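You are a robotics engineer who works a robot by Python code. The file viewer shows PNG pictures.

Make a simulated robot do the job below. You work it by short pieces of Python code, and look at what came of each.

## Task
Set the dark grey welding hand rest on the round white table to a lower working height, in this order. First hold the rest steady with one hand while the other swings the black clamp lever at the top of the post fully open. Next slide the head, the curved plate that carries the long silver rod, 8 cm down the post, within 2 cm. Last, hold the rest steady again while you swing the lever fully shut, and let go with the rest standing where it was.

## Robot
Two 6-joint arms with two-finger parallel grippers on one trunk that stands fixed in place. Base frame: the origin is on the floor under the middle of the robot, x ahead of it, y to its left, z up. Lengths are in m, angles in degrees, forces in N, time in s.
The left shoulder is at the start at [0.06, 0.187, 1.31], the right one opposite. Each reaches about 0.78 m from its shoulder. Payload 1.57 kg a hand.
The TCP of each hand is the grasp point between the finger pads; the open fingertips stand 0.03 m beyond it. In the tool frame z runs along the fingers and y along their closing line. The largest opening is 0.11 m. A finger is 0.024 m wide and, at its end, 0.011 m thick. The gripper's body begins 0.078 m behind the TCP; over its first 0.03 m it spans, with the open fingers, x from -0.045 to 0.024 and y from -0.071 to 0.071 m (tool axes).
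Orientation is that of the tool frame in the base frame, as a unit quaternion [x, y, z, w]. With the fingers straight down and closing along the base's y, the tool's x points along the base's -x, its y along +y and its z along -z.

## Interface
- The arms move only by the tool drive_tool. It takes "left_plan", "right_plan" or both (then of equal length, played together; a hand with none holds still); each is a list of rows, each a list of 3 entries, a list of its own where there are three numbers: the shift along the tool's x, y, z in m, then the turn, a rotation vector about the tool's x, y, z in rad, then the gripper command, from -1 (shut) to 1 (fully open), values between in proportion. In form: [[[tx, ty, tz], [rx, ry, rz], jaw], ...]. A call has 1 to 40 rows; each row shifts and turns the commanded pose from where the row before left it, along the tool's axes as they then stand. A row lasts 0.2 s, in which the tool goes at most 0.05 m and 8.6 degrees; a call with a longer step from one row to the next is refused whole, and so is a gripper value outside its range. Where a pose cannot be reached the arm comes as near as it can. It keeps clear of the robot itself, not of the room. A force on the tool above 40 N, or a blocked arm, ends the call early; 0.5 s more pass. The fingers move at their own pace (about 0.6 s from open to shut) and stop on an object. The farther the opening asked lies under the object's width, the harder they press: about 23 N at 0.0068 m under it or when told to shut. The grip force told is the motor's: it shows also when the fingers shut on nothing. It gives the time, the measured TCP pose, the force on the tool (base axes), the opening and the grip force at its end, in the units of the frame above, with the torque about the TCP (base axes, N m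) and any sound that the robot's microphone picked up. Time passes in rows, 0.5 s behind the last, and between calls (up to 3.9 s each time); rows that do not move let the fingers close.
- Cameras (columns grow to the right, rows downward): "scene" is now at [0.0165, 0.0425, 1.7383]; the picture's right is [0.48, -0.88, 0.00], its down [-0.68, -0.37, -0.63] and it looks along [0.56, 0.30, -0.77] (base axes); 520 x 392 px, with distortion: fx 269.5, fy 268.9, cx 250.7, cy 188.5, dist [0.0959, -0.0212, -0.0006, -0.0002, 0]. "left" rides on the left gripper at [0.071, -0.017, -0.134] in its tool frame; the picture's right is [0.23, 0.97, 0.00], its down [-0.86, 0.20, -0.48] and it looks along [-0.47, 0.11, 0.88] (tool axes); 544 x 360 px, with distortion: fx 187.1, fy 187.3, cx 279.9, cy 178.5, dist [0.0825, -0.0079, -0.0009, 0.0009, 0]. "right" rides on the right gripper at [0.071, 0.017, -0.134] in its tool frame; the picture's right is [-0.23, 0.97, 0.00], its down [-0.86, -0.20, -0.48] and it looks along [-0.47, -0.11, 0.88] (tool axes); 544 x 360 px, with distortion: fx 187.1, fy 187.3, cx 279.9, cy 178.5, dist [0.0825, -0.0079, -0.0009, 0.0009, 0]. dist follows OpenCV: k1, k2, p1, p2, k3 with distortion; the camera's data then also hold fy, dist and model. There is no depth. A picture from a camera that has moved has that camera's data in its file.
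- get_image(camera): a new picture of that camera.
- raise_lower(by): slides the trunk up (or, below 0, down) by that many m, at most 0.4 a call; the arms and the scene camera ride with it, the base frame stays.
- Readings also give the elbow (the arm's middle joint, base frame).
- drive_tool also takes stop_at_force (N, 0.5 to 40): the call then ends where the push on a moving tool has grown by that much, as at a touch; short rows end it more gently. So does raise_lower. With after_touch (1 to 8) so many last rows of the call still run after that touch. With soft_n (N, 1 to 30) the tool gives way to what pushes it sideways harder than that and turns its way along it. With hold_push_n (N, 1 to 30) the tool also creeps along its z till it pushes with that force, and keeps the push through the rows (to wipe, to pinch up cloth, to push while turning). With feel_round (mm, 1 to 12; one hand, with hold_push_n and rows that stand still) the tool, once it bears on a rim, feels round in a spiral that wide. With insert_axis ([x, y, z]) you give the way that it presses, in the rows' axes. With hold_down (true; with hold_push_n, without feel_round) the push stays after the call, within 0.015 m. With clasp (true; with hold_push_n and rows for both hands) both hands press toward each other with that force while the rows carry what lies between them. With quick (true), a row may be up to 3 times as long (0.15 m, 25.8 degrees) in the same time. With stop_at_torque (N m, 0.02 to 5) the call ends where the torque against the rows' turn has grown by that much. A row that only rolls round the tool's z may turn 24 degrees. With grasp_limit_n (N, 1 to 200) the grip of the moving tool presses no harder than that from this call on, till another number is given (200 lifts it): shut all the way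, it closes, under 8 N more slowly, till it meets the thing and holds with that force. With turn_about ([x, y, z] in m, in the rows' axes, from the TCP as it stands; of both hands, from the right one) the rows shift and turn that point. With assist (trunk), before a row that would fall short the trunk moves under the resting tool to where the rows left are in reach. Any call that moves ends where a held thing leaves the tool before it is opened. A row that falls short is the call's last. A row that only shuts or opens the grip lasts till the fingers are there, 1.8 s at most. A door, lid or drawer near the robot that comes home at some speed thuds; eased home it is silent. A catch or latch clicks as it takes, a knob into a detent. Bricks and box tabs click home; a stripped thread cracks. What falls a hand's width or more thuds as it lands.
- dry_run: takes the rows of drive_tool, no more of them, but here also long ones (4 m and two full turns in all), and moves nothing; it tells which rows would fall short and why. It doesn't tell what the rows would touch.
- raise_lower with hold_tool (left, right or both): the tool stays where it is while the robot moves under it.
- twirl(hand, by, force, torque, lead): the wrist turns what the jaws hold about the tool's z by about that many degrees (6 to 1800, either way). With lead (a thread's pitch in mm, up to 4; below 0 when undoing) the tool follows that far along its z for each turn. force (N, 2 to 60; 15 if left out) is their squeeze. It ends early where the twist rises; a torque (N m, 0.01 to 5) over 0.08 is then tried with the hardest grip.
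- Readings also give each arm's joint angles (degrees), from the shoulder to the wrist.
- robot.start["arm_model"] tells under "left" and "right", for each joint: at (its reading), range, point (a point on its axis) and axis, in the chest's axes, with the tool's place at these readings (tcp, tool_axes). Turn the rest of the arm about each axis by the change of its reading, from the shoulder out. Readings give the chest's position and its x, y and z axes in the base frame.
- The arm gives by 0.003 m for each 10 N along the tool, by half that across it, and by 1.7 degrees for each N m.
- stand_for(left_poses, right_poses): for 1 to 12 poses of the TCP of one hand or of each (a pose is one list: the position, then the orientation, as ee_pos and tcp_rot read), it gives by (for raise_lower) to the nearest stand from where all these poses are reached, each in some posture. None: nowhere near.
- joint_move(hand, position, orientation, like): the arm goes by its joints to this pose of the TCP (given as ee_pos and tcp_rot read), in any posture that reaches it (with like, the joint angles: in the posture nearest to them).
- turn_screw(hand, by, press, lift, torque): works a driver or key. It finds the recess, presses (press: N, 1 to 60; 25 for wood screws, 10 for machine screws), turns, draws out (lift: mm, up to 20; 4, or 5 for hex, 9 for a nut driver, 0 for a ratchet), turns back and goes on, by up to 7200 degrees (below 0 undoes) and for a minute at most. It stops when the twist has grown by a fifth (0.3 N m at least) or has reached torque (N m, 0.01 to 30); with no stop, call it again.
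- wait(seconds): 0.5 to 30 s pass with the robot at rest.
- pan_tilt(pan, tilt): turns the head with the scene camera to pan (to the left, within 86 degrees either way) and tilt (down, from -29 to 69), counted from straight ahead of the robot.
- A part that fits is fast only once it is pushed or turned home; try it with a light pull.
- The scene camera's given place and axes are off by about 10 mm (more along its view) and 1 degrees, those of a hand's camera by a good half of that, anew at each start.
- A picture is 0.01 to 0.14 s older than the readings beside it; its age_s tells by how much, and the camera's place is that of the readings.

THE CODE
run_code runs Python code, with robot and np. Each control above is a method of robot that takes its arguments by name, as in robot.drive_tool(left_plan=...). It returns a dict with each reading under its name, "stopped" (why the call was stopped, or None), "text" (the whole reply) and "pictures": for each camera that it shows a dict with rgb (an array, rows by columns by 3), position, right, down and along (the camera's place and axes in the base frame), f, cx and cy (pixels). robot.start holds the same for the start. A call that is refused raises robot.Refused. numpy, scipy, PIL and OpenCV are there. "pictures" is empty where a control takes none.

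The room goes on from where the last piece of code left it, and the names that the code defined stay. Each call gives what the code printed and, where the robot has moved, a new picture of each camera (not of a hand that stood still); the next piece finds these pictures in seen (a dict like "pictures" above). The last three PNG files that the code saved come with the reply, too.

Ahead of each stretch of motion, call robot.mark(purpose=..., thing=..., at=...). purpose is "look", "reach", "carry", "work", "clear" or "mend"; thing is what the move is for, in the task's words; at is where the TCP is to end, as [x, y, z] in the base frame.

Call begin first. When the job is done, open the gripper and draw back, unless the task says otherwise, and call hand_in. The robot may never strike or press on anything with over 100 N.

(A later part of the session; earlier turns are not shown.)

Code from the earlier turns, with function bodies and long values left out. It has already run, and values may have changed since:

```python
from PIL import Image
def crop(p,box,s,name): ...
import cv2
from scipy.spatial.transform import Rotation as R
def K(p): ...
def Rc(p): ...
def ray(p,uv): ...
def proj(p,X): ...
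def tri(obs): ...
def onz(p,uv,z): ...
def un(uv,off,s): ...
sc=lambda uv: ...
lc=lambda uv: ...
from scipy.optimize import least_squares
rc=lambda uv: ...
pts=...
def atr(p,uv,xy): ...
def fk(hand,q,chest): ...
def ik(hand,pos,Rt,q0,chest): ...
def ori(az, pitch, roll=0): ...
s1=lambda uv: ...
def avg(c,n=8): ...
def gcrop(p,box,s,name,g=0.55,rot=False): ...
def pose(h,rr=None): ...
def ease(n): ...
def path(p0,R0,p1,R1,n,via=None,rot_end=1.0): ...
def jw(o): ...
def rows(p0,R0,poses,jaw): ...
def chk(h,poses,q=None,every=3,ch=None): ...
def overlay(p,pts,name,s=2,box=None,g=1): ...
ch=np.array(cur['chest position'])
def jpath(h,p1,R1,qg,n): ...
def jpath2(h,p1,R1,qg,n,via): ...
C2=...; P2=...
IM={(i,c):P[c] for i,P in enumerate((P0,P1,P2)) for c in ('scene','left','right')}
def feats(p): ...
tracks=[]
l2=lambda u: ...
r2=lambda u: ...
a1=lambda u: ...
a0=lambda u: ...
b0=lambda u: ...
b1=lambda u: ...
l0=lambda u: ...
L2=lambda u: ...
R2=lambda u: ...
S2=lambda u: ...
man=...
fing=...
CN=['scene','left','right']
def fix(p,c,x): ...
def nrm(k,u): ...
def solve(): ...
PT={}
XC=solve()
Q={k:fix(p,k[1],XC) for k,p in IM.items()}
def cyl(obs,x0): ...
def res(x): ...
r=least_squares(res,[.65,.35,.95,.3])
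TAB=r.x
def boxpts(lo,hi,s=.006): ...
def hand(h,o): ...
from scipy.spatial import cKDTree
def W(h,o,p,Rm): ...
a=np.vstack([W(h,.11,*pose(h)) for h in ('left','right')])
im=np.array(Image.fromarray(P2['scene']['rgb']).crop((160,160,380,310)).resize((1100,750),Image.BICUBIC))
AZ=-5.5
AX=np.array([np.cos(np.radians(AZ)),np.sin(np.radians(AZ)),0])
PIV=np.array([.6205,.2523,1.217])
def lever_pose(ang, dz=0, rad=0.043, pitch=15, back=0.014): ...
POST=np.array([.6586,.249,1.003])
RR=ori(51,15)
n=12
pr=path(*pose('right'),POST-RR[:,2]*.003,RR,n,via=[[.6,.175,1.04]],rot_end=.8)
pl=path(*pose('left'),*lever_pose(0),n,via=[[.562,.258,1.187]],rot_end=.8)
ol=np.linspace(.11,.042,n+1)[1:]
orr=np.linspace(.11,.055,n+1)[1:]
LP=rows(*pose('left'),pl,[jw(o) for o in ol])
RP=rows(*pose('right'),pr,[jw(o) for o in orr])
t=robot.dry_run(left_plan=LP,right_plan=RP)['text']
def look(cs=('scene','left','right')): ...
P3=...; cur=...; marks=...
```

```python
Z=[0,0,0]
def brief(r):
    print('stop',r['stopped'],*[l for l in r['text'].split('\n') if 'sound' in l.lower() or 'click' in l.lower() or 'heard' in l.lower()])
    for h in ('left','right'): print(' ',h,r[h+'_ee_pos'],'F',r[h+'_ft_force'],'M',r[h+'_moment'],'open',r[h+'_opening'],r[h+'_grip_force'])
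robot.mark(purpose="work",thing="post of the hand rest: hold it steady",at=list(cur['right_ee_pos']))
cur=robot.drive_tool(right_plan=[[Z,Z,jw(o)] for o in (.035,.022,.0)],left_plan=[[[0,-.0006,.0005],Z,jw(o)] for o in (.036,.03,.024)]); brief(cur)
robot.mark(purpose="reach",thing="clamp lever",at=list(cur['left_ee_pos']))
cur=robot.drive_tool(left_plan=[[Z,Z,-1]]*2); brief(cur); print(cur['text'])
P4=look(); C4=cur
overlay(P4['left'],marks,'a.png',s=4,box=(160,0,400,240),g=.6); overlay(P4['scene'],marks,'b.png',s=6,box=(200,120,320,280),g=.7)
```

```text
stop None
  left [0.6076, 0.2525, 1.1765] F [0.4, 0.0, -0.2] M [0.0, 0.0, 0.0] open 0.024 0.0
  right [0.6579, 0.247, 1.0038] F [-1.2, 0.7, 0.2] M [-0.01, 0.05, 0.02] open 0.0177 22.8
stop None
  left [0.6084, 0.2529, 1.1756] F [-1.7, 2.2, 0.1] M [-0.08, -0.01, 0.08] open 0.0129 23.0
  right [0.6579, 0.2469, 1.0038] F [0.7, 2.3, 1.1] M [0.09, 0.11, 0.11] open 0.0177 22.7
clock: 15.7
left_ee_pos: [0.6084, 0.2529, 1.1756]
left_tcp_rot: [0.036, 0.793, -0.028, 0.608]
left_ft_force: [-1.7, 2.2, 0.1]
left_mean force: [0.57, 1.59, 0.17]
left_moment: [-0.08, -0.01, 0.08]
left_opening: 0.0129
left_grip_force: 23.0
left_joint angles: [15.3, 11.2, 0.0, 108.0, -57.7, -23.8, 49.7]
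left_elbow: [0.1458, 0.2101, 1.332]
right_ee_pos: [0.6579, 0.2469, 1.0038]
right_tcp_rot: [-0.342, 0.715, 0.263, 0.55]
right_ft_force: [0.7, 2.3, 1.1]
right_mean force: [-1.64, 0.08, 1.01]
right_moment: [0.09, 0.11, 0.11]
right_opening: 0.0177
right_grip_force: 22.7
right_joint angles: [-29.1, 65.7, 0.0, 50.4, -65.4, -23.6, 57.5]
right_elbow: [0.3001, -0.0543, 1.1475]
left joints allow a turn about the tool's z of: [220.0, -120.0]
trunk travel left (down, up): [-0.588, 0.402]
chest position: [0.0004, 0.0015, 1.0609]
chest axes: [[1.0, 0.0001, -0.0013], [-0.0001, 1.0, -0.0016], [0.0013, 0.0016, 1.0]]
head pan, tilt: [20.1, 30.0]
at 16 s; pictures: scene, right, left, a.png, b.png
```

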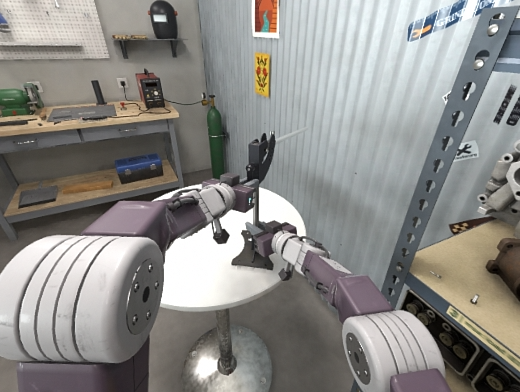

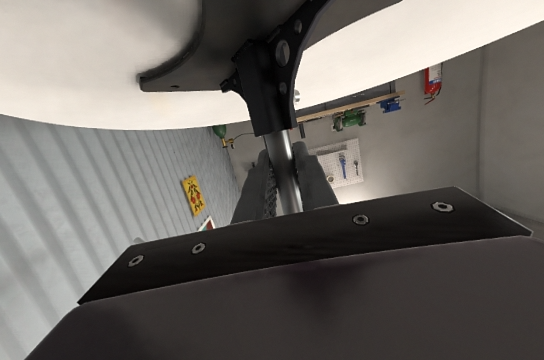

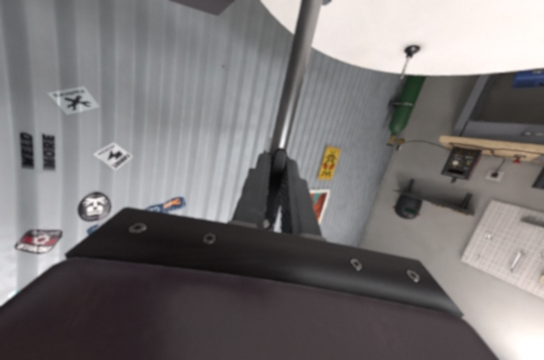

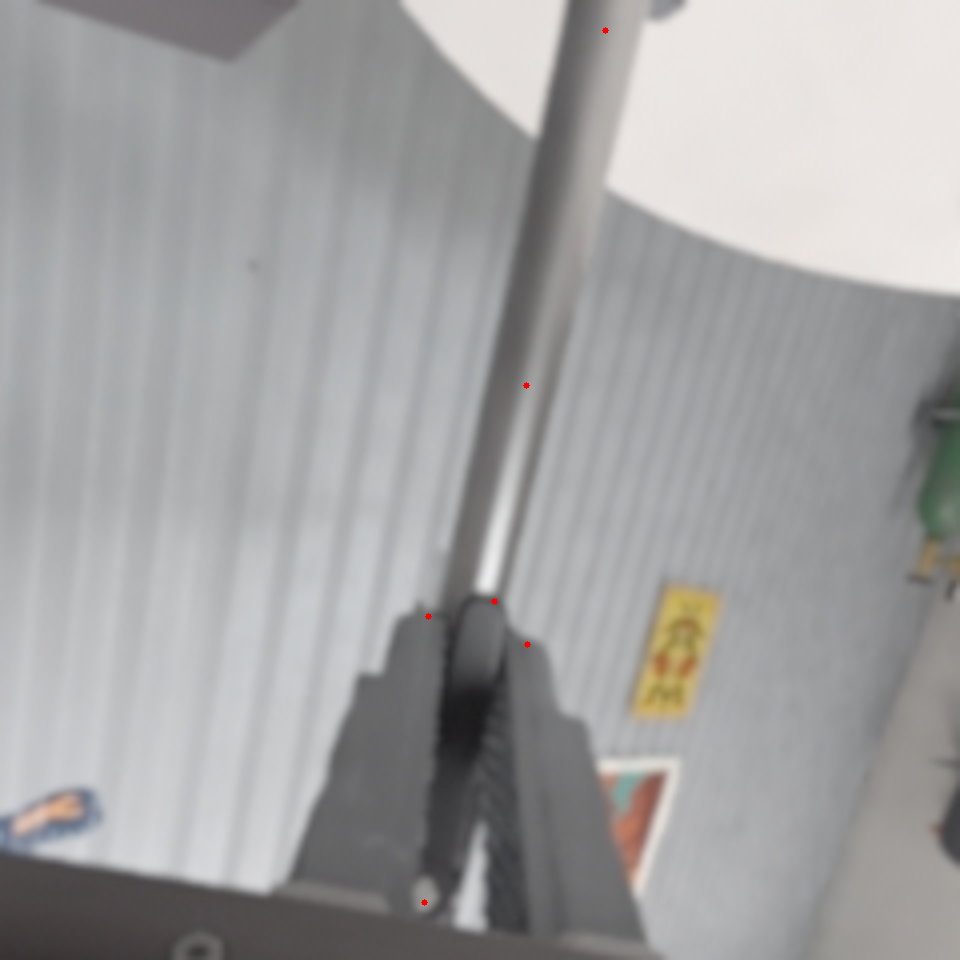

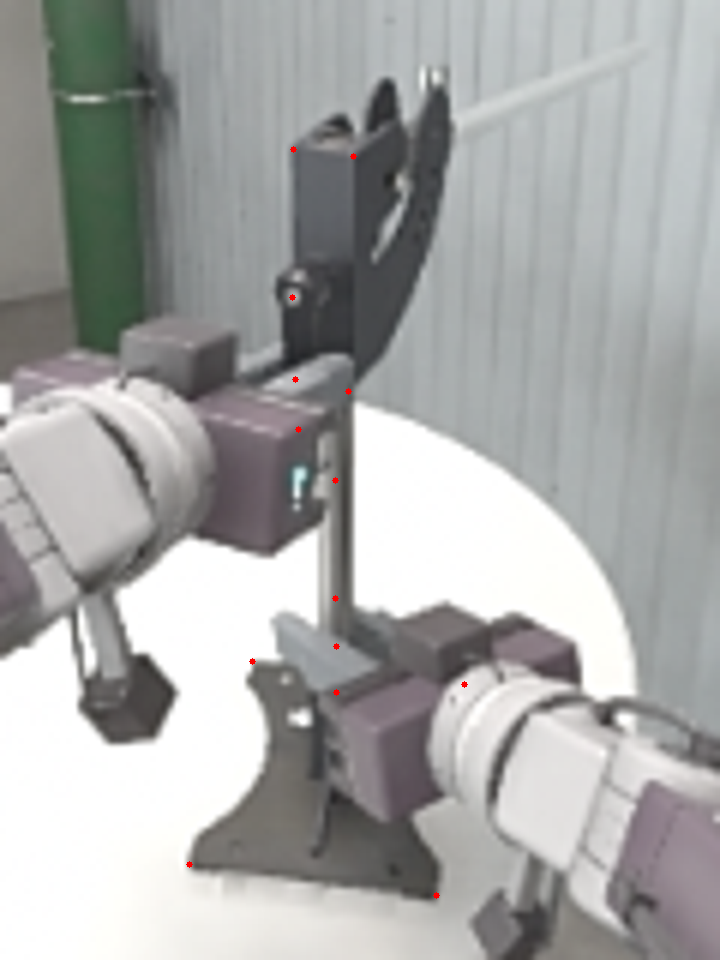

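```python
PIV=np.array([.6205,.2514,1.2163])
pg,Rg=pose('left'); pg=np.array([.6077,.2528,1.1762])
TA=Rg.T@(PIV-pg); AXT=Rg.T@AX; print(TA,AXT)
def lev(r=None):
    r=r or cur; p,Rm=pose('left',r); ang=-np.degrees(R.from_matrix(Rm@Rg.T).as_rotvec()@AX)
    Fv=np.array(r.get('left_mean force',r['left_ft_force'])); M=np.array(r['left_moment'])+np.cross(-Rm@TA,Fv)
    print('angle',round(ang,1),'pivot',p+Rm@TA,'torque on tool (cw+)',round(M@AX,3),'t',r['clock'])
def swing(deg,step=4,**kw):
    n=int(np.ceil(abs(deg)/step))
    return robot.drive_tool(left_plan=[[Z,(-AXT*np.radians(deg/n)).tolist(),-1]]*n,turn_about=TA.tolist(),**kw)
robot.mark(purpose="work",thing="clamp lever: swing it open",at=lever_pose(90)[0].tolist())
cur=swing(20,step=2.5,stop_at_force=12,stop_at_torque=.6); brief(cur); lev(); print(cur['text'])
```

```text
[-0.0421 -0.0003  0.002 ] [-0.2595 -0.0048  0.9657]
stop stopped in row 3 (left hand): the torque grew by the amount asked; the commanded pose is now the measured one
  left [0.6084, 0.2526, 1.1756] F [-0.4, 1.0, -0.6] M [0.29, 0.18, 0.08] open 0.013 23.0
  right [0.6579, 0.2469, 1.0038] F [2.1, 2.7, 2.4] M [-0.03, 0.12, -0.02] open 0.0177 22.9
angle 1.8 pivot [0.6214 0.2524 1.2156] torque on tool (cw+) 0.31 t 16.8
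clock: 16.8
left_ee_pos: [0.6084, 0.2526, 1.1756]
left_tcp_rot: [0.027, 0.794, -0.041, 0.606]
left_ft_force: [-0.4, 1.0, -0.6]
left_moment: [0.29, 0.18, 0.08]
left_opening: 0.013
left_grip_force: 23.0
left_joint angles: [15.6, 11.1, 0.0, 107.9, -59.5, -24.2, 53.1]
left_elbow: [0.1458, 0.2101, 1.332]
right_ee_pos: [0.6579, 0.2469, 1.0038]
right_tcp_rot: [-0.342, 0.714, 0.264, 0.551]
right_ft_force: [2.1, 2.7, 2.4]
right_moment: [-0.03, 0.12, -0.02]
right_opening: 0.0177
right_grip_force: 22.9
right_joint angles: [-29.1, 65.5, 0.0, 50.7, -64.9, -23.7, 57.0]
right_elbow: [0.2972, -0.0532, 1.1484]
left joints allow a turn about the tool's z of: [220.0, -120.0]
trunk travel left (down, up): [-0.588, 0.402]
chest position: [0.001, 0.0015, 1.0609]
chest axes: [[1.0, -0.0001, -0.0018], [0.0001, 1.0, -0.0016], [0.0018, 0.0016, 1.0]]
head pan, tilt: [20.1, 30.0]
stopped in row 3 (left hand): the torque grew by the amount asked; the commanded pose is now the measured one
at 17 s; pictures: scene, left
```

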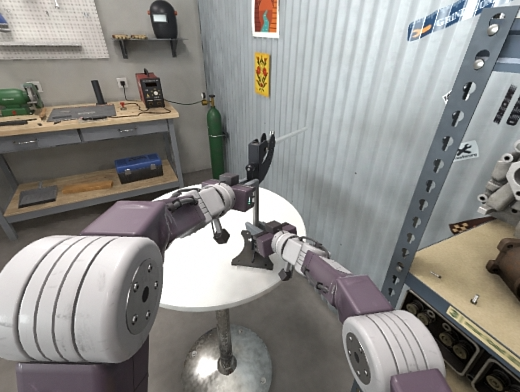

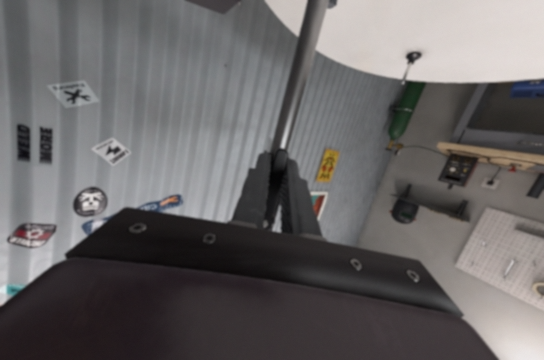

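```python
P5=look()
def side(ps,box,s,name,g=.5):
    ims=[Image.fromarray((255*(p['rgb']/255.)**g).astype(np.uint8)).crop(box) for p in ps]
    Image.fromarray(np.hstack([np.array(i.resize((i.width*s,i.height*s),Image.BICUBIC)) for i in ims])).save(name)
side([P3['left'],P4['left'],P5['left']],(245,130,305,235),8,'a.png')
side([P4['scene'],P5['scene']],(225,120,315,275),6,'b.png',g=.7)
side([P4['right'],P5['right']],(130,0,350,200),3,'c.png',g=.7)
```

```text
at 17 s; pictures: a.png, b.png, c.png
```

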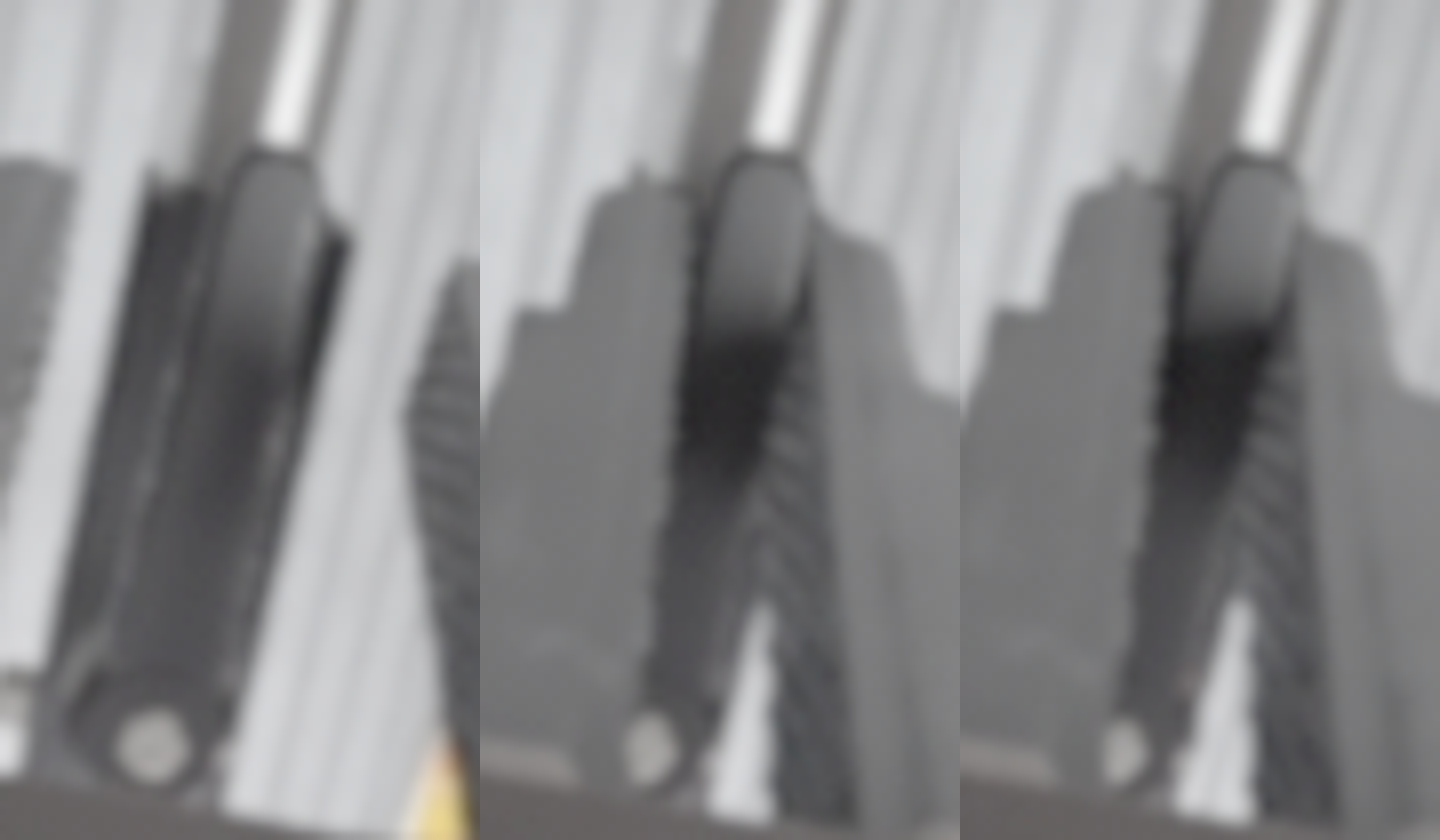

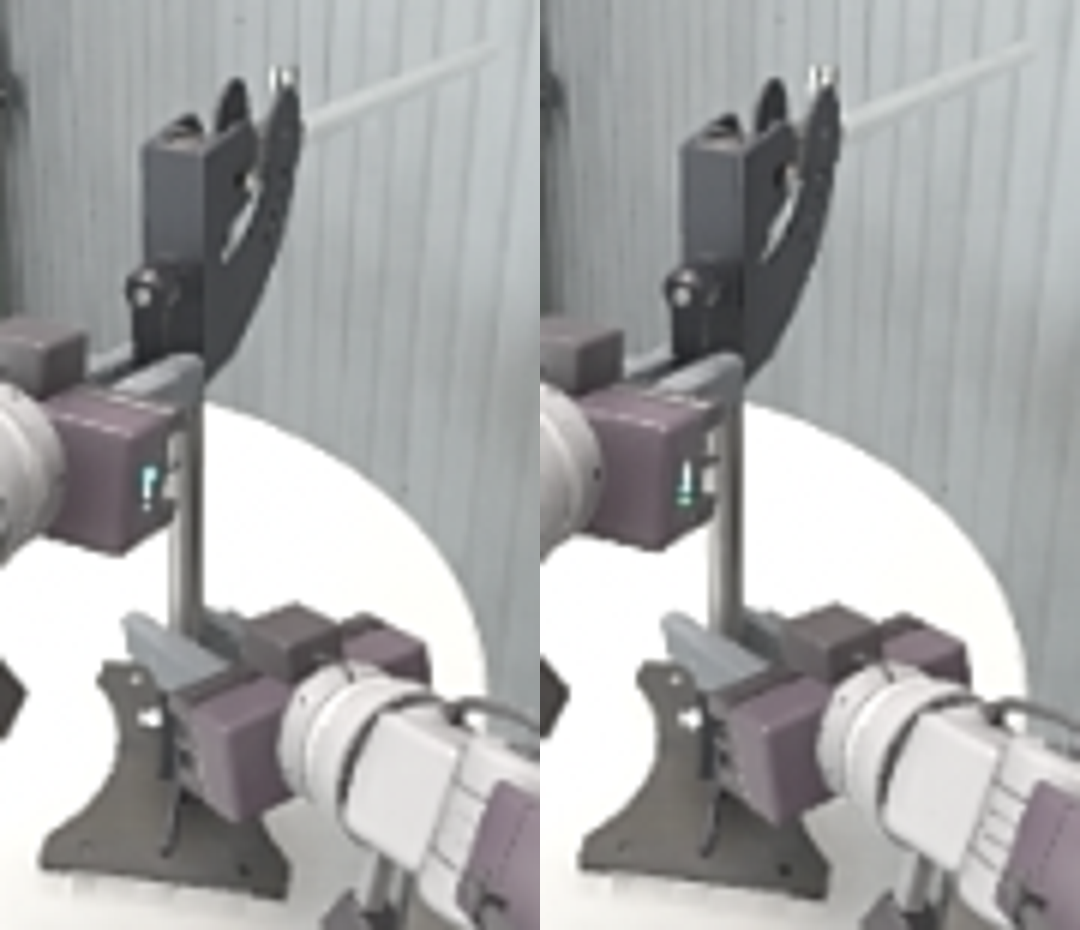

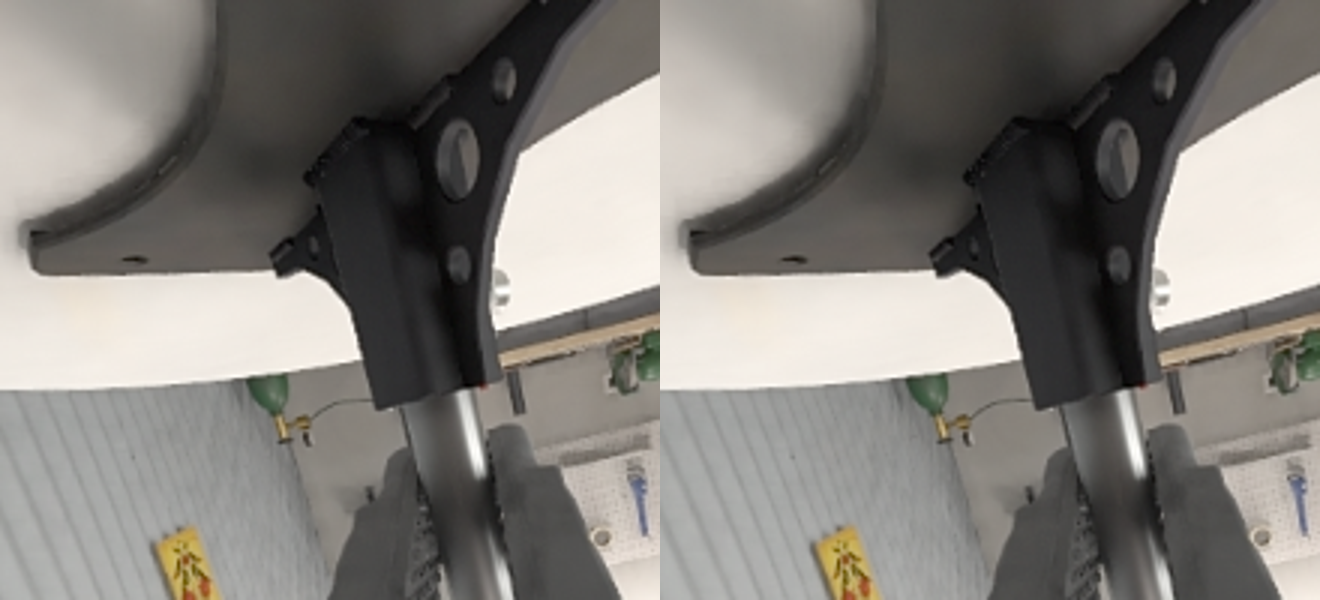

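```python
def swing(deg,step=4,shift=Z,**kw):
    n=int(np.ceil(abs(deg)/step)); pl=[[Z,(-AXT*np.radians(deg/n)).tolist(),-1] for i in range(n)]; pl[0][0]=list(shift)
    return robot.drive_tool(left_plan=pl,turn_about=TA.tolist(),**kw)
robot.mark(purpose="work",thing="clamp lever: swing it open",at=lever_pose(-90)[0].tolist())
cur=swing(-30,step=2.5,shift=[0,-.001,0],stop_at_force=12,stop_at_torque=.85); brief(cur); lev()
```

```text
stop stopped in row 6 (left hand): the torque grew by the amount asked; the commanded pose is now the measured one
  left [0.6072, 0.2556, 1.177] F [1.8, 0.8, 1.5] M [-0.58, 0.02, -0.12] open 0.0159 22.4
  right [0.6568, 0.2496, 1.004] F [-2.7, -3.7, 0.4] M [0.02, 0.2, 0.0] open 0.0177 22.9
angle -7.8 pivot [0.6193 0.2485 1.2167] torque on tool (cw+) -0.532 t 19.0
at 19 s; pictures: scene, left
```

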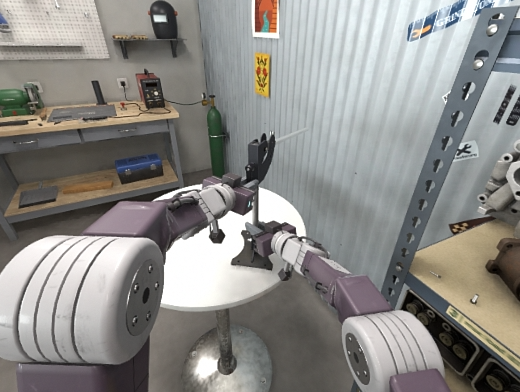

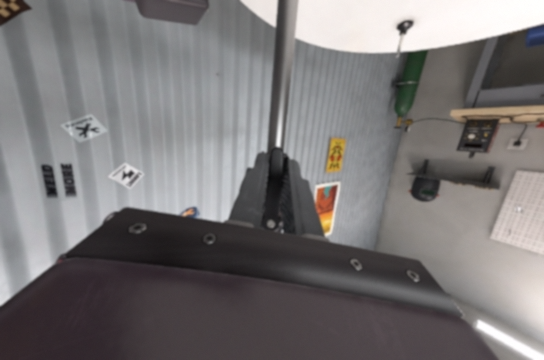

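```python
P6=look()
side([P4['left'],P5['left'],P6['left']],(245,100,305,235),7,'a.png')
side([P4['scene'],P6['scene']],(225,120,315,275),6,'b.png',g=.7)
p=P2['right']; a=np.clip((p['rgb'].astype(float)/140),0,1)**.8*255
Image.fromarray(a.astype(np.uint8)).crop((295,135,340,212)).resize((45*14,77*14),Image.LANCZOS).rotate(180).save('c.png')
```

```text
at 19 s; pictures: a.png, b.png, c.png
```

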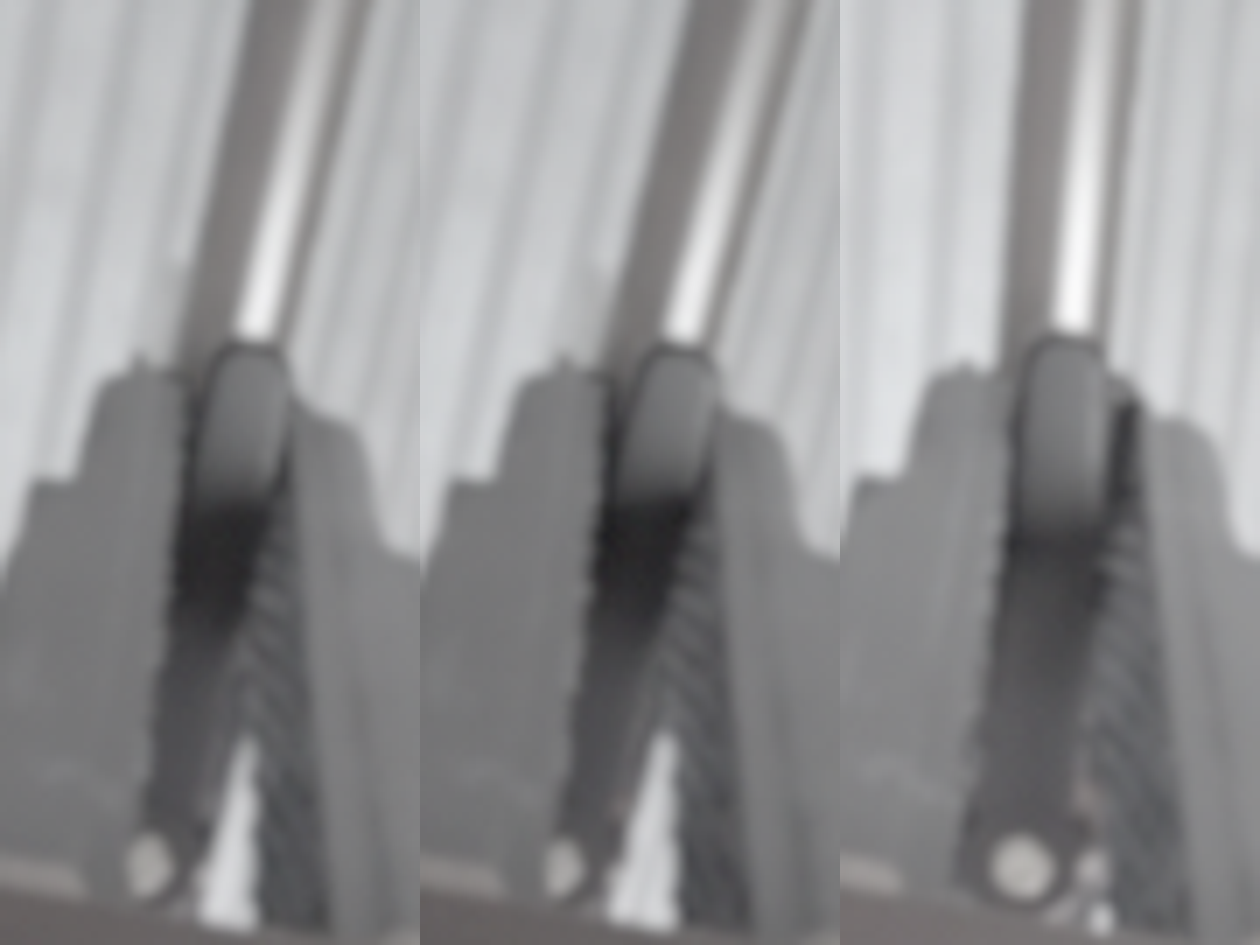

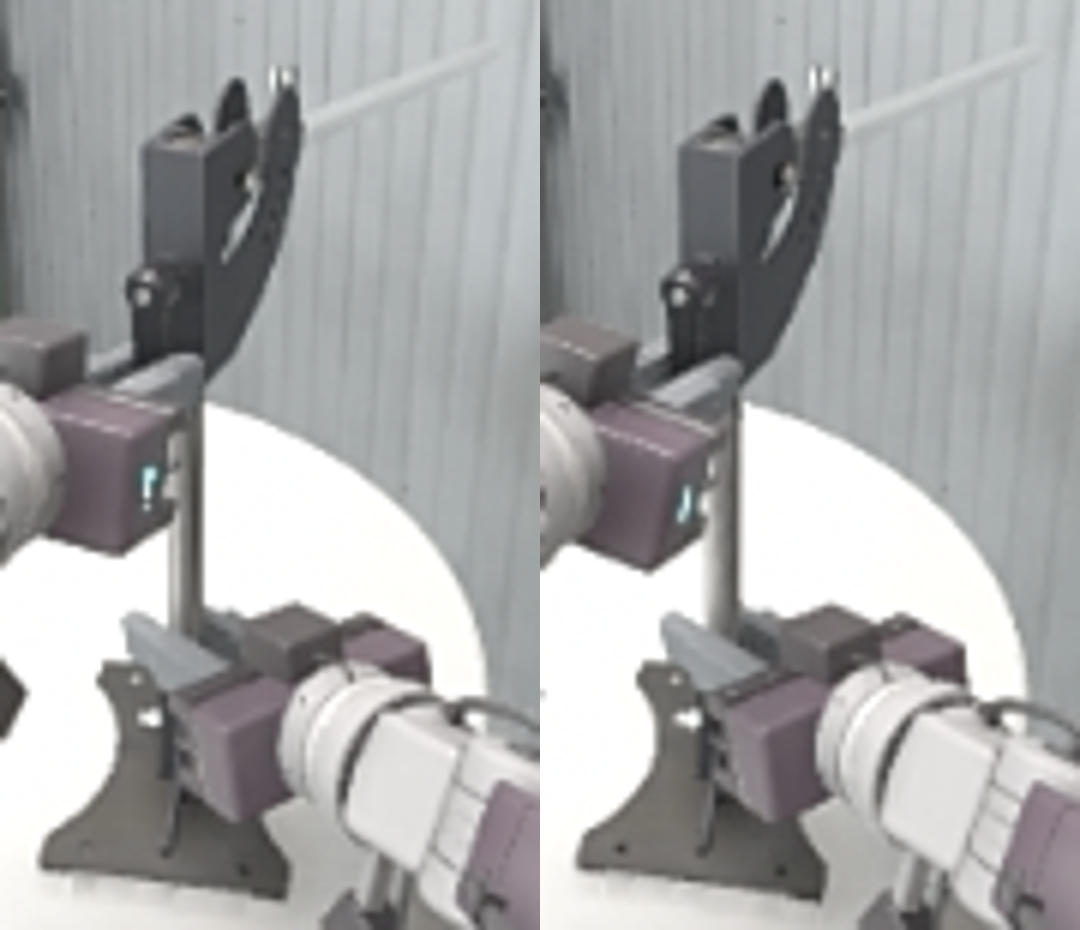

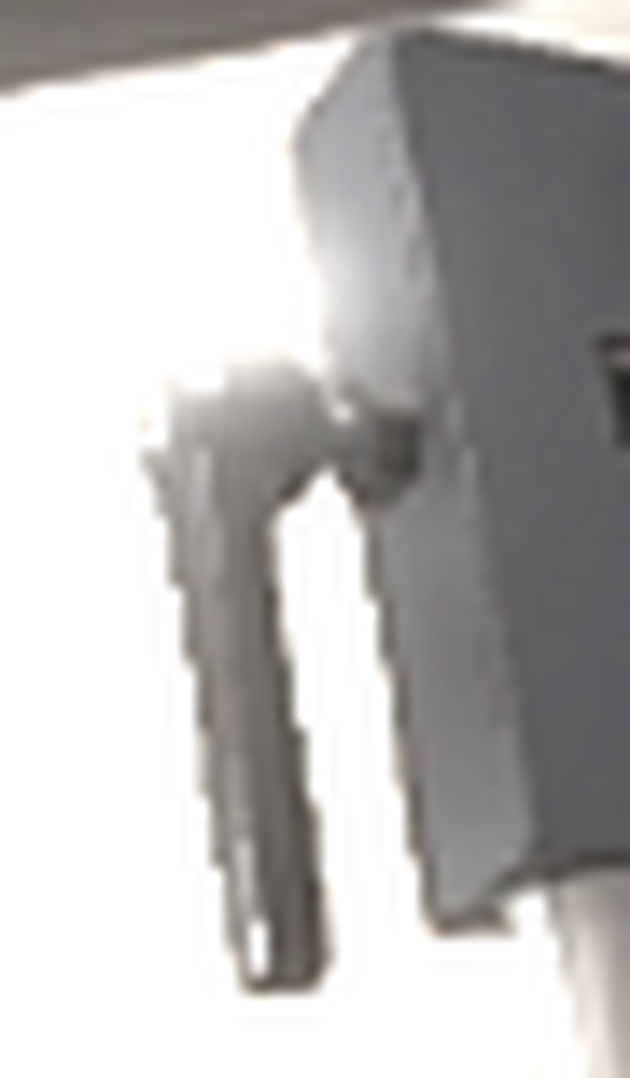

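```python
def onpl(p,uv,X0,nv):
    o,d=ray(p,uv); return o+d*((X0-o)@nv)/(d@nv)
LY=np.cross([0,0,1],AX)
for i,(P,pv,tp,po,po2) in enumerate([(P4,(143,866),(247,346),(237,330),(306,5)),(P5,(553,868),(678,346),(663,330),(752,5)),(P6,(1023,868),(1067,338),(1065,330),(1086,5))]):
    f=lambda u:un((u[0]-420*i,u[1]),(245,100),7)
    a=onpl(P['left'],f(pv),PT['pivot'],AX);b=onpl(P['left'],f(tp),PT['tip'],AX);c=onpl(P['left'],f(po),POST,AX);d=onpl(P['left'],f(po2),POST,AX)
    print(a,b,np.degrees(np.arctan2(-(b-a)@LY,(a-b)[2])).round(2),c,d)
cur=robot.wait(seconds=1); brief(cur); lev(); print(cur['left_mean force'],cur['right_mean force'])
```

```text
[0.6144 0.2518 1.2154] [0.6193 0.2501 1.1494] 1.09 [0.6585 0.2476 1.1498] [0.6584 0.2472 1.1044]
[0.6144 0.2517 1.2161] [0.6193 0.2502 1.1491] 0.8 [0.6585 0.2475 1.1495] [0.6585 0.2482 1.1032]
[0.6145 0.2532 1.2168] [0.6196 0.2527 1.1499] -0.04 [0.6587 0.2501 1.1515] [0.6586 0.2493 1.1068]
stop None
  left [0.6073, 0.2556, 1.1769] F [-1.7, 1.3, 3.4] M [-0.63, 0.25, -0.23] open 0.0158 22.7
  right [0.6569, 0.2496, 1.004] F [1.4, -1.1, 0.5] M [0.19, -0.1, 0.0] open 0.0177 23.1
angle -7.8 pivot [0.6193 0.2485 1.2167] torque on tool (cw+) -0.599 t 20.0
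[0.02, 0.98, 2.26] [-0.66, -1.86, 0.63]
at 20 s; pictures: scene
```

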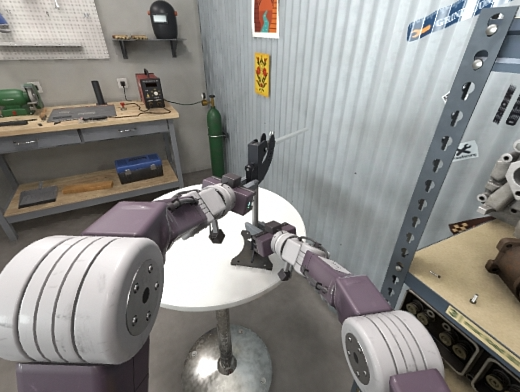

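```python
robot.mark(purpose="work",thing="clamp lever: swing it open",at=lever_pose(90)[0].tolist())
cur=swing(28,step=2,shift=[0,.0015,0],stop_at_force=12); brief(cur); lev()
P7=look()
side([P4['left'],P7['left']],(215,100,325,235),6,'a.png')
side([P4['scene'],P7['scene']],(225,120,315,275),6,'b.png',g=.7)
```

```text
stop None
  left [0.6058, 0.2411, 1.1776] F [1.4, 8.5, -1.9] M [0.47, 0.04, 0.11] open 0.013 22.9
  right [0.6563, 0.2474, 1.0041] F [-3.9, -6.0, 0.7] M [0.0, 0.14, 0.14] open 0.0177 23.4
angle 18.2 pivot [0.62   0.2521 1.2157] torque on tool (cw+) 0.815 t 23.3
at 23 s; pictures: scene, left, a.png, b.png
```

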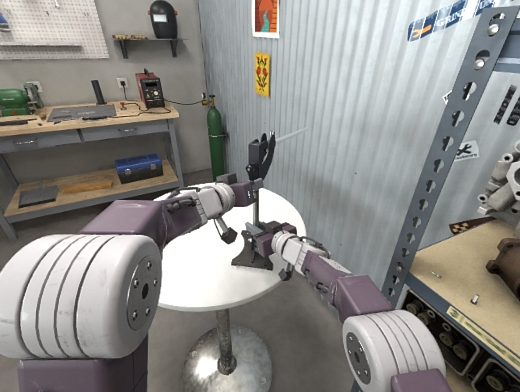

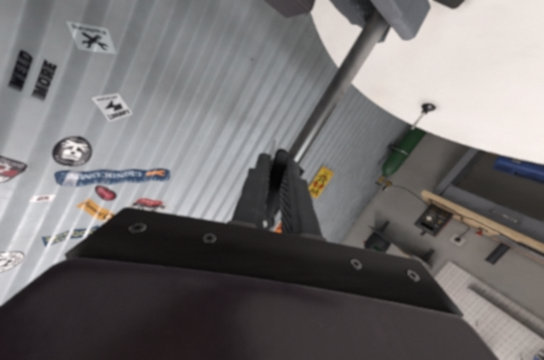

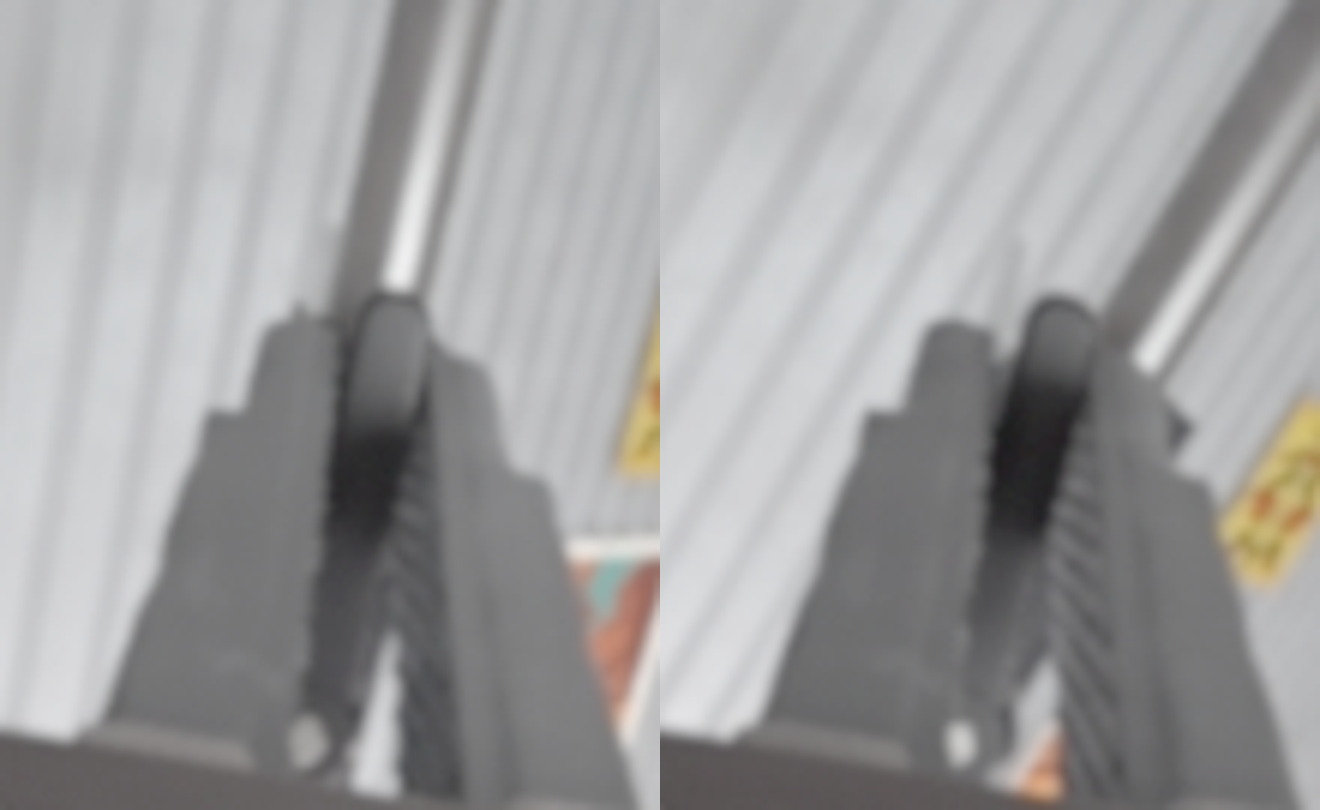

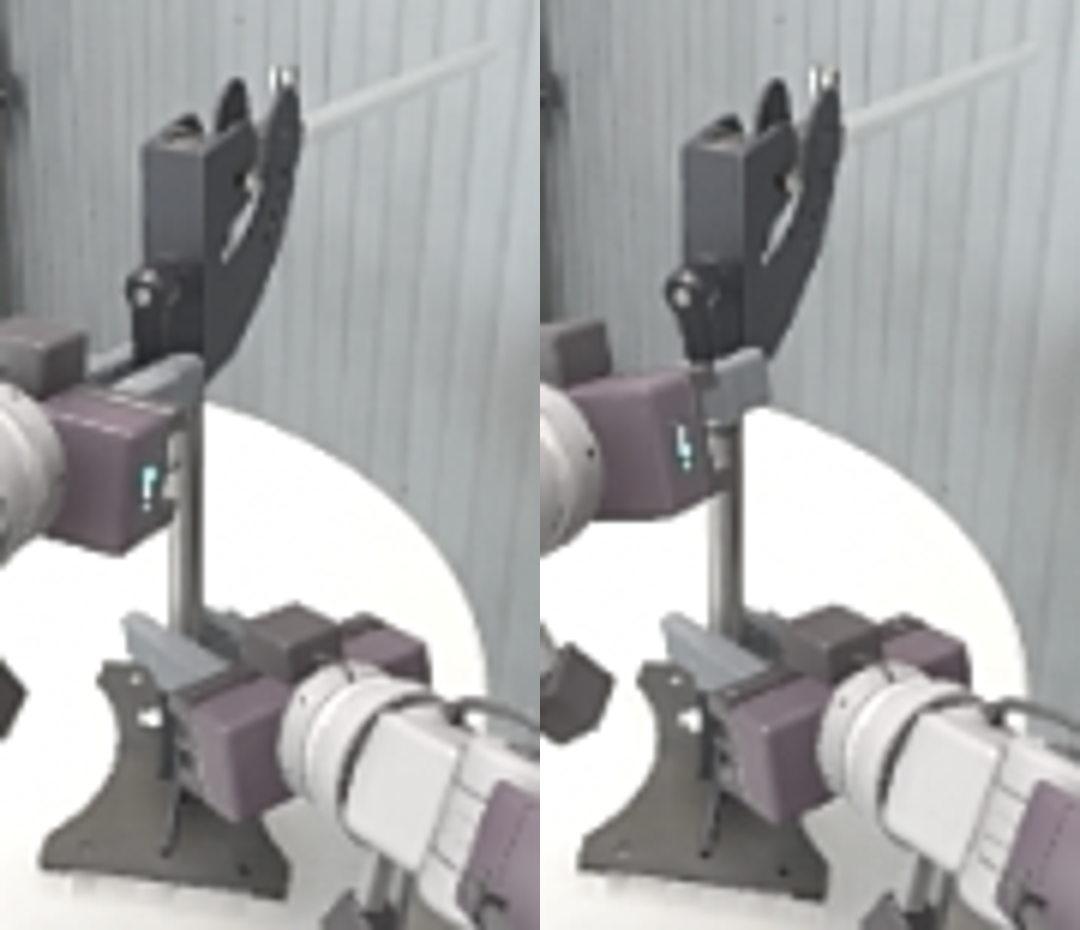

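```python
cur=swing(85,step=2.5,stop_at_force=12,stop_at_torque=.6); brief(cur); lev(); print(cur['text'])
P8=look()
side([P4['left'],P8['left']],(215,100,325,235),6,'a.png')
side([P4['scene'],P8['scene']],(225,120,315,275),6,'b.png',g=.7)
```

```text
stop None
  left [0.6028, 0.2127, 1.2236] F [4.4, 6.7, -1.2] M [0.08, -0.09, 0.0] open 0.0127 23.1
  right [0.6564, 0.2476, 1.0041] F [-5.4, -5.2, 0.8] M [0.09, 0.12, -0.02] open 0.0177 23.0
angle 103.6 pivot [0.6199 0.2501 1.2144] torque on tool (cw+) 0.07 t 30.4
clock: 30.4
left_ee_pos: [0.6028, 0.2127, 1.2236]
left_tcp_rot: [0.45, -0.516, 0.644, -0.341]
left_ft_force: [4.4, 6.7, -1.2]
left_moment: [0.08, -0.09, 0.0]
left_opening: 0.0127
left_grip_force: 23.1
left_joint angles: [19.6, 15.4, 0.0, 109.5, -53.4, -54.1, 144.4]
left_elbow: [0.1635, 0.2242, 1.3245]
right_ee_pos: [0.6564, 0.2476, 1.0041]
right_tcp_rot: [-0.342, 0.714, 0.263, 0.551]
right_ft_force: [-5.4, -5.2, 0.8]
right_moment: [0.09, 0.12, -0.02]
right_opening: 0.0177
right_grip_force: 23.0
right_joint angles: [-29.2, 65.4, 0.0, 51.0, -64.6, -23.6, 56.7]
right_elbow: [0.3006, -0.0523, 1.1471]
left joints allow a turn about the tool's z of: [310.0, -20.0]
trunk travel left (down, up): [-0.588, 0.402]
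chest position: [0.0032, 0.0007, 1.0597]
chest axes: [[1.0, 0.0, -0.0017], [0.0, 1.0, -0.0016], [0.0017, 0.0016, 1.0]]
head pan, tilt: [20.1, 30.0]
at 30 s; pictures: scene, left, a.png, b.png
```

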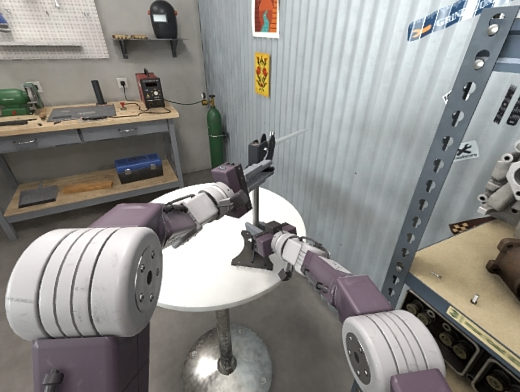

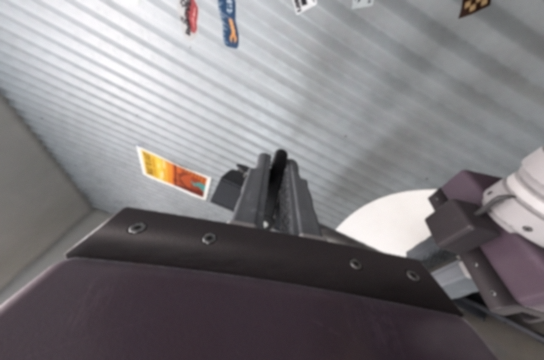

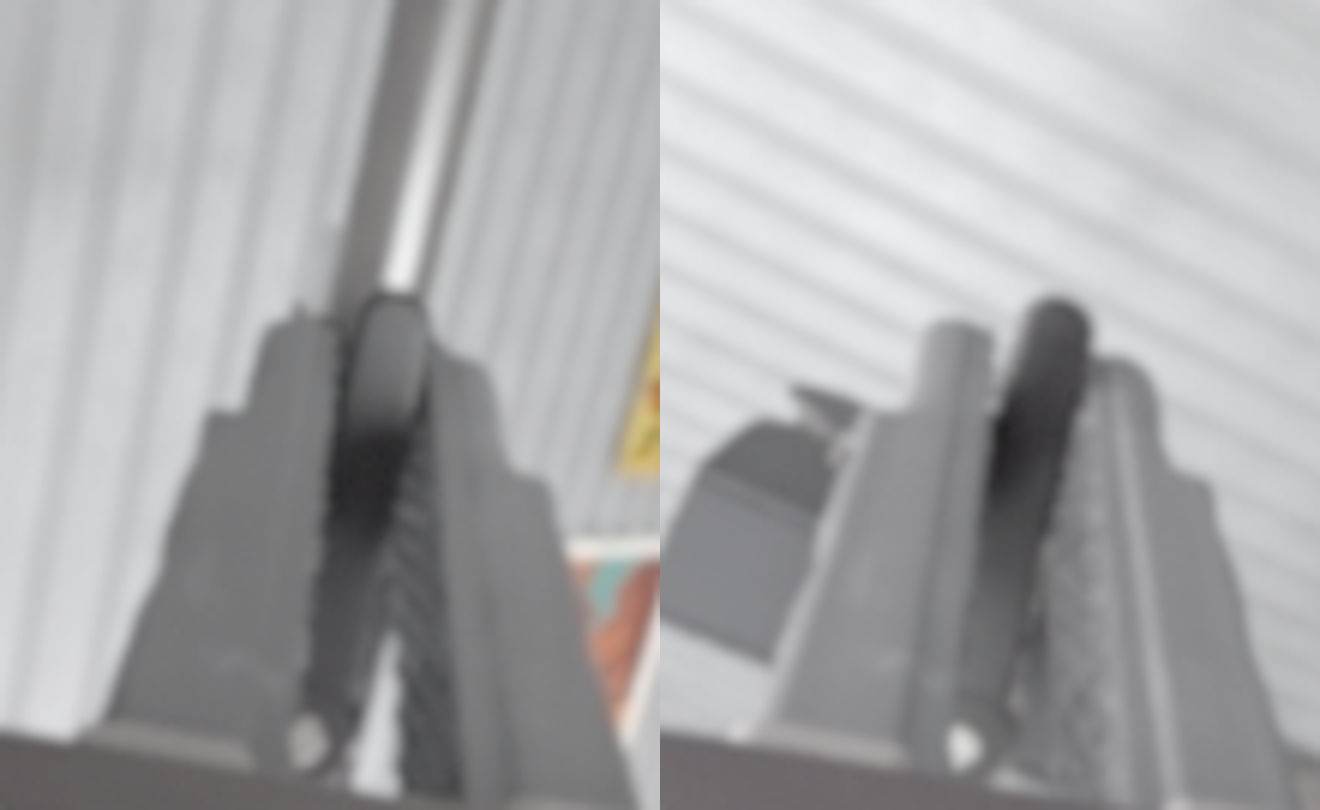

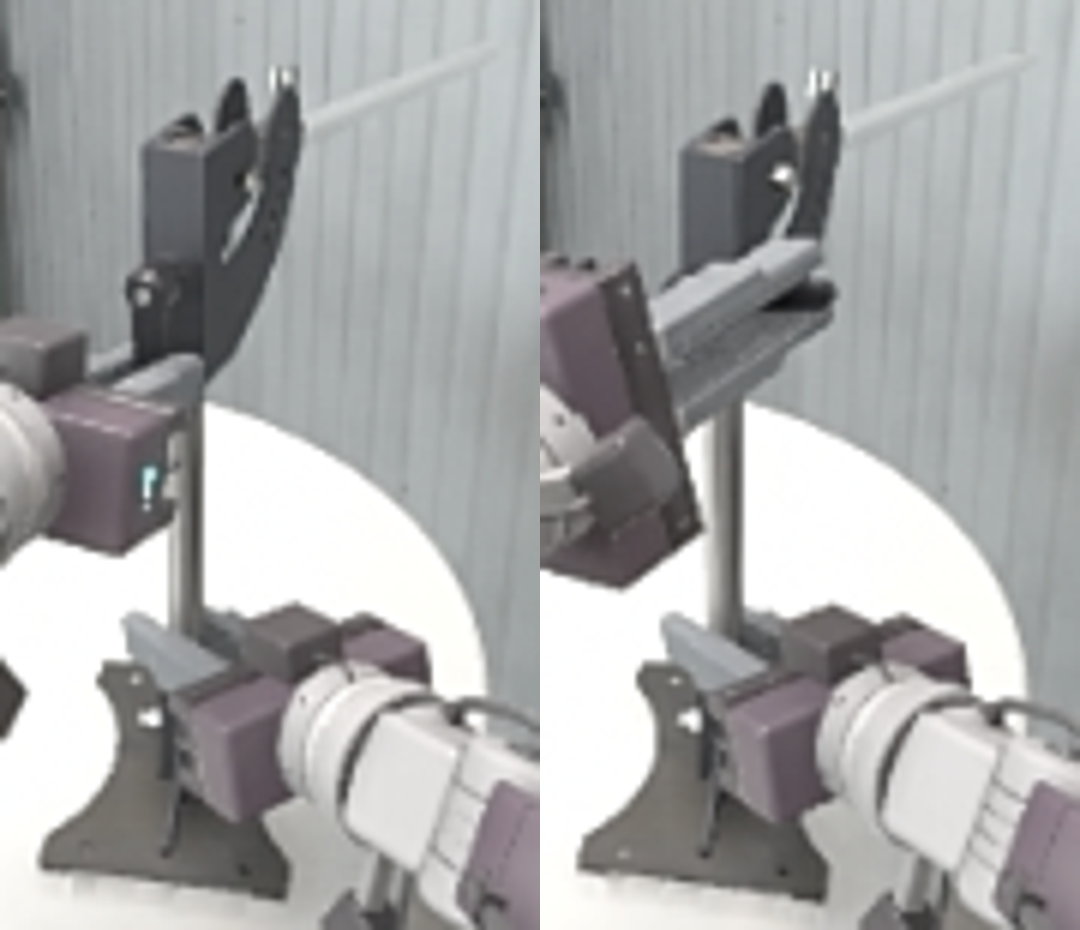

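```python
ch=np.array(cur['chest position'])
for dzc in (0,-.06,-.12):
  print('trunk',dzc,'right',ik('right',*pose('right'),cur['right_joint angles'],ch+[0,0,dzc])[0].round(0))
  for pitch in (15,5,-5,-15):
    q=cur['left_joint angles']; s=''
    for g in (104,120,135,150,165,180):
        q,e=ik('left',*lever_pose(g,pitch=pitch),q,ch+[0,0,dzc]); s+=f' | {g}: {q[1]:.0f} {q[4]:.0f} {q[5]:.0f} {q[6]:.0f} e{e:.0f}'
    print(pitch,s)
```

```text
trunk 0 right [-29.  65.   0.  52. -63. -24.  55.]
15  | 104: 15 -52 -53 144 e0 | 120: 15 -47 -55 156 e2 | 135: 15 -42 -55 167 e5 | 150: 14 -30 -55 172 e12 | 165: 14 -14 -55 172 e29 | 180: 13 4 -52 172 e46
5  | 104: 10 -36 -42 133 e0 | 120: 10 -36 -42 149 e0 | 135: 10 -36 -42 165 e0 | 150: 9 -28 -42 172 e9 | 165: 9 -12 -40 172 e27 | 180: 7 5 -33 172 e42
-5  | 104: 7 -11 -32 113 e0 | 120: 6 -16 -27 134 e0 | 135: 6 -25 -24 158 e0 | 150: 5 -25 -23 172 e7 | 165: 5 -10 -20 172 e24 | 180: 5 6 -13 172 e38
-15  | 104: 7 26 -29 81 e0 | 120: 5 29 -18 93 e0 | 135: 4 21 -9 114 e0 | 150: 5 112 4 36 e0 | 165: 6 77 12 85 e0 | 180: 7 76 21 100 e0
trunk -0.06 right [-29.  60.   0.  49. -83. -21.  76.]
15  | 104: 11 -61 -46 158 e0 | 120: 11 -55 -48 168 e0 | 135: 11 -43 -49 172 e7 | 150: 10 -28 -50 172 e20 | 165: 9 -11 -46 172 e33 | 180: 8 6 -38 172 e44
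5  | 104: 6 -48 -32 148 e0 | 120: 6 -48 -32 164 e0 | 135: 6 -40 -32 172 e6 | 150: 5 -25 -31 172 e19 | 165: 5 -9 -26 172 e31 | 180: 4 7 -19 172 e40
-5  | 104: 3 -18 -19 121 e0 | 120: 3 -30 -15 149 e0 | 135: 3 -38 -13 172 e4 | 150: 3 -23 -11 172 e16 | 165: 3 -8 -6 172 e27 | 180: 6 95 22 83 e0
-15  | 104: 4 44 -18 62 e0 | 120: 3 72 -9 49 e0 | 135: 3 150 -6 -15 e0 | 150: 4 164 -10 -15 e11 | 165: 5 164 -11 -1 e26 | 180: 5 164 -10 13 e41
trunk -0.12 right [ -29.   58.    0.   40. -111.  -22.  107.]
15  | 104: 9 -71 -41 172 e4 | 120: 8 -55 -42 172 e13 | 135: 8 -40 -41 172 e22 | 150: 7 -24 -38 172 e30 | 165: 6 -8 -32 172 e37 | 180: 5 8 -25 172 e42
5  | 104: 4 -69 -25 172 e0 | 120: 4 -54 -25 172 e10 | 135: 4 -38 -23 172 e20 | 150: 3 -23 -19 172 e28 | 165: 3 -7 -13 172 e34 | 180: 4 8 -5 172 e37
-5  | 104: 2 -51 -7 155 e0 | 120: 2 -52 -6 172 e7 | 135: 3 -37 -3 172 e17 | 150: 5 59 16 91 e0 | 165: 6 59 21 106 e0 | 180: 7 62 25 118 e0
-15  | 104: 3 92 -12 12 e0 | 120: 4 141 -14 -22 e0 | 135: 5 164 -19 -30 e4 | 150: 7 164 -23 -16 e18 | 165: 7 164 -25 -2 e32 | 180: 7 164 -23 13 e47
at 30 s; pictures: none, as the robot has not moved
```

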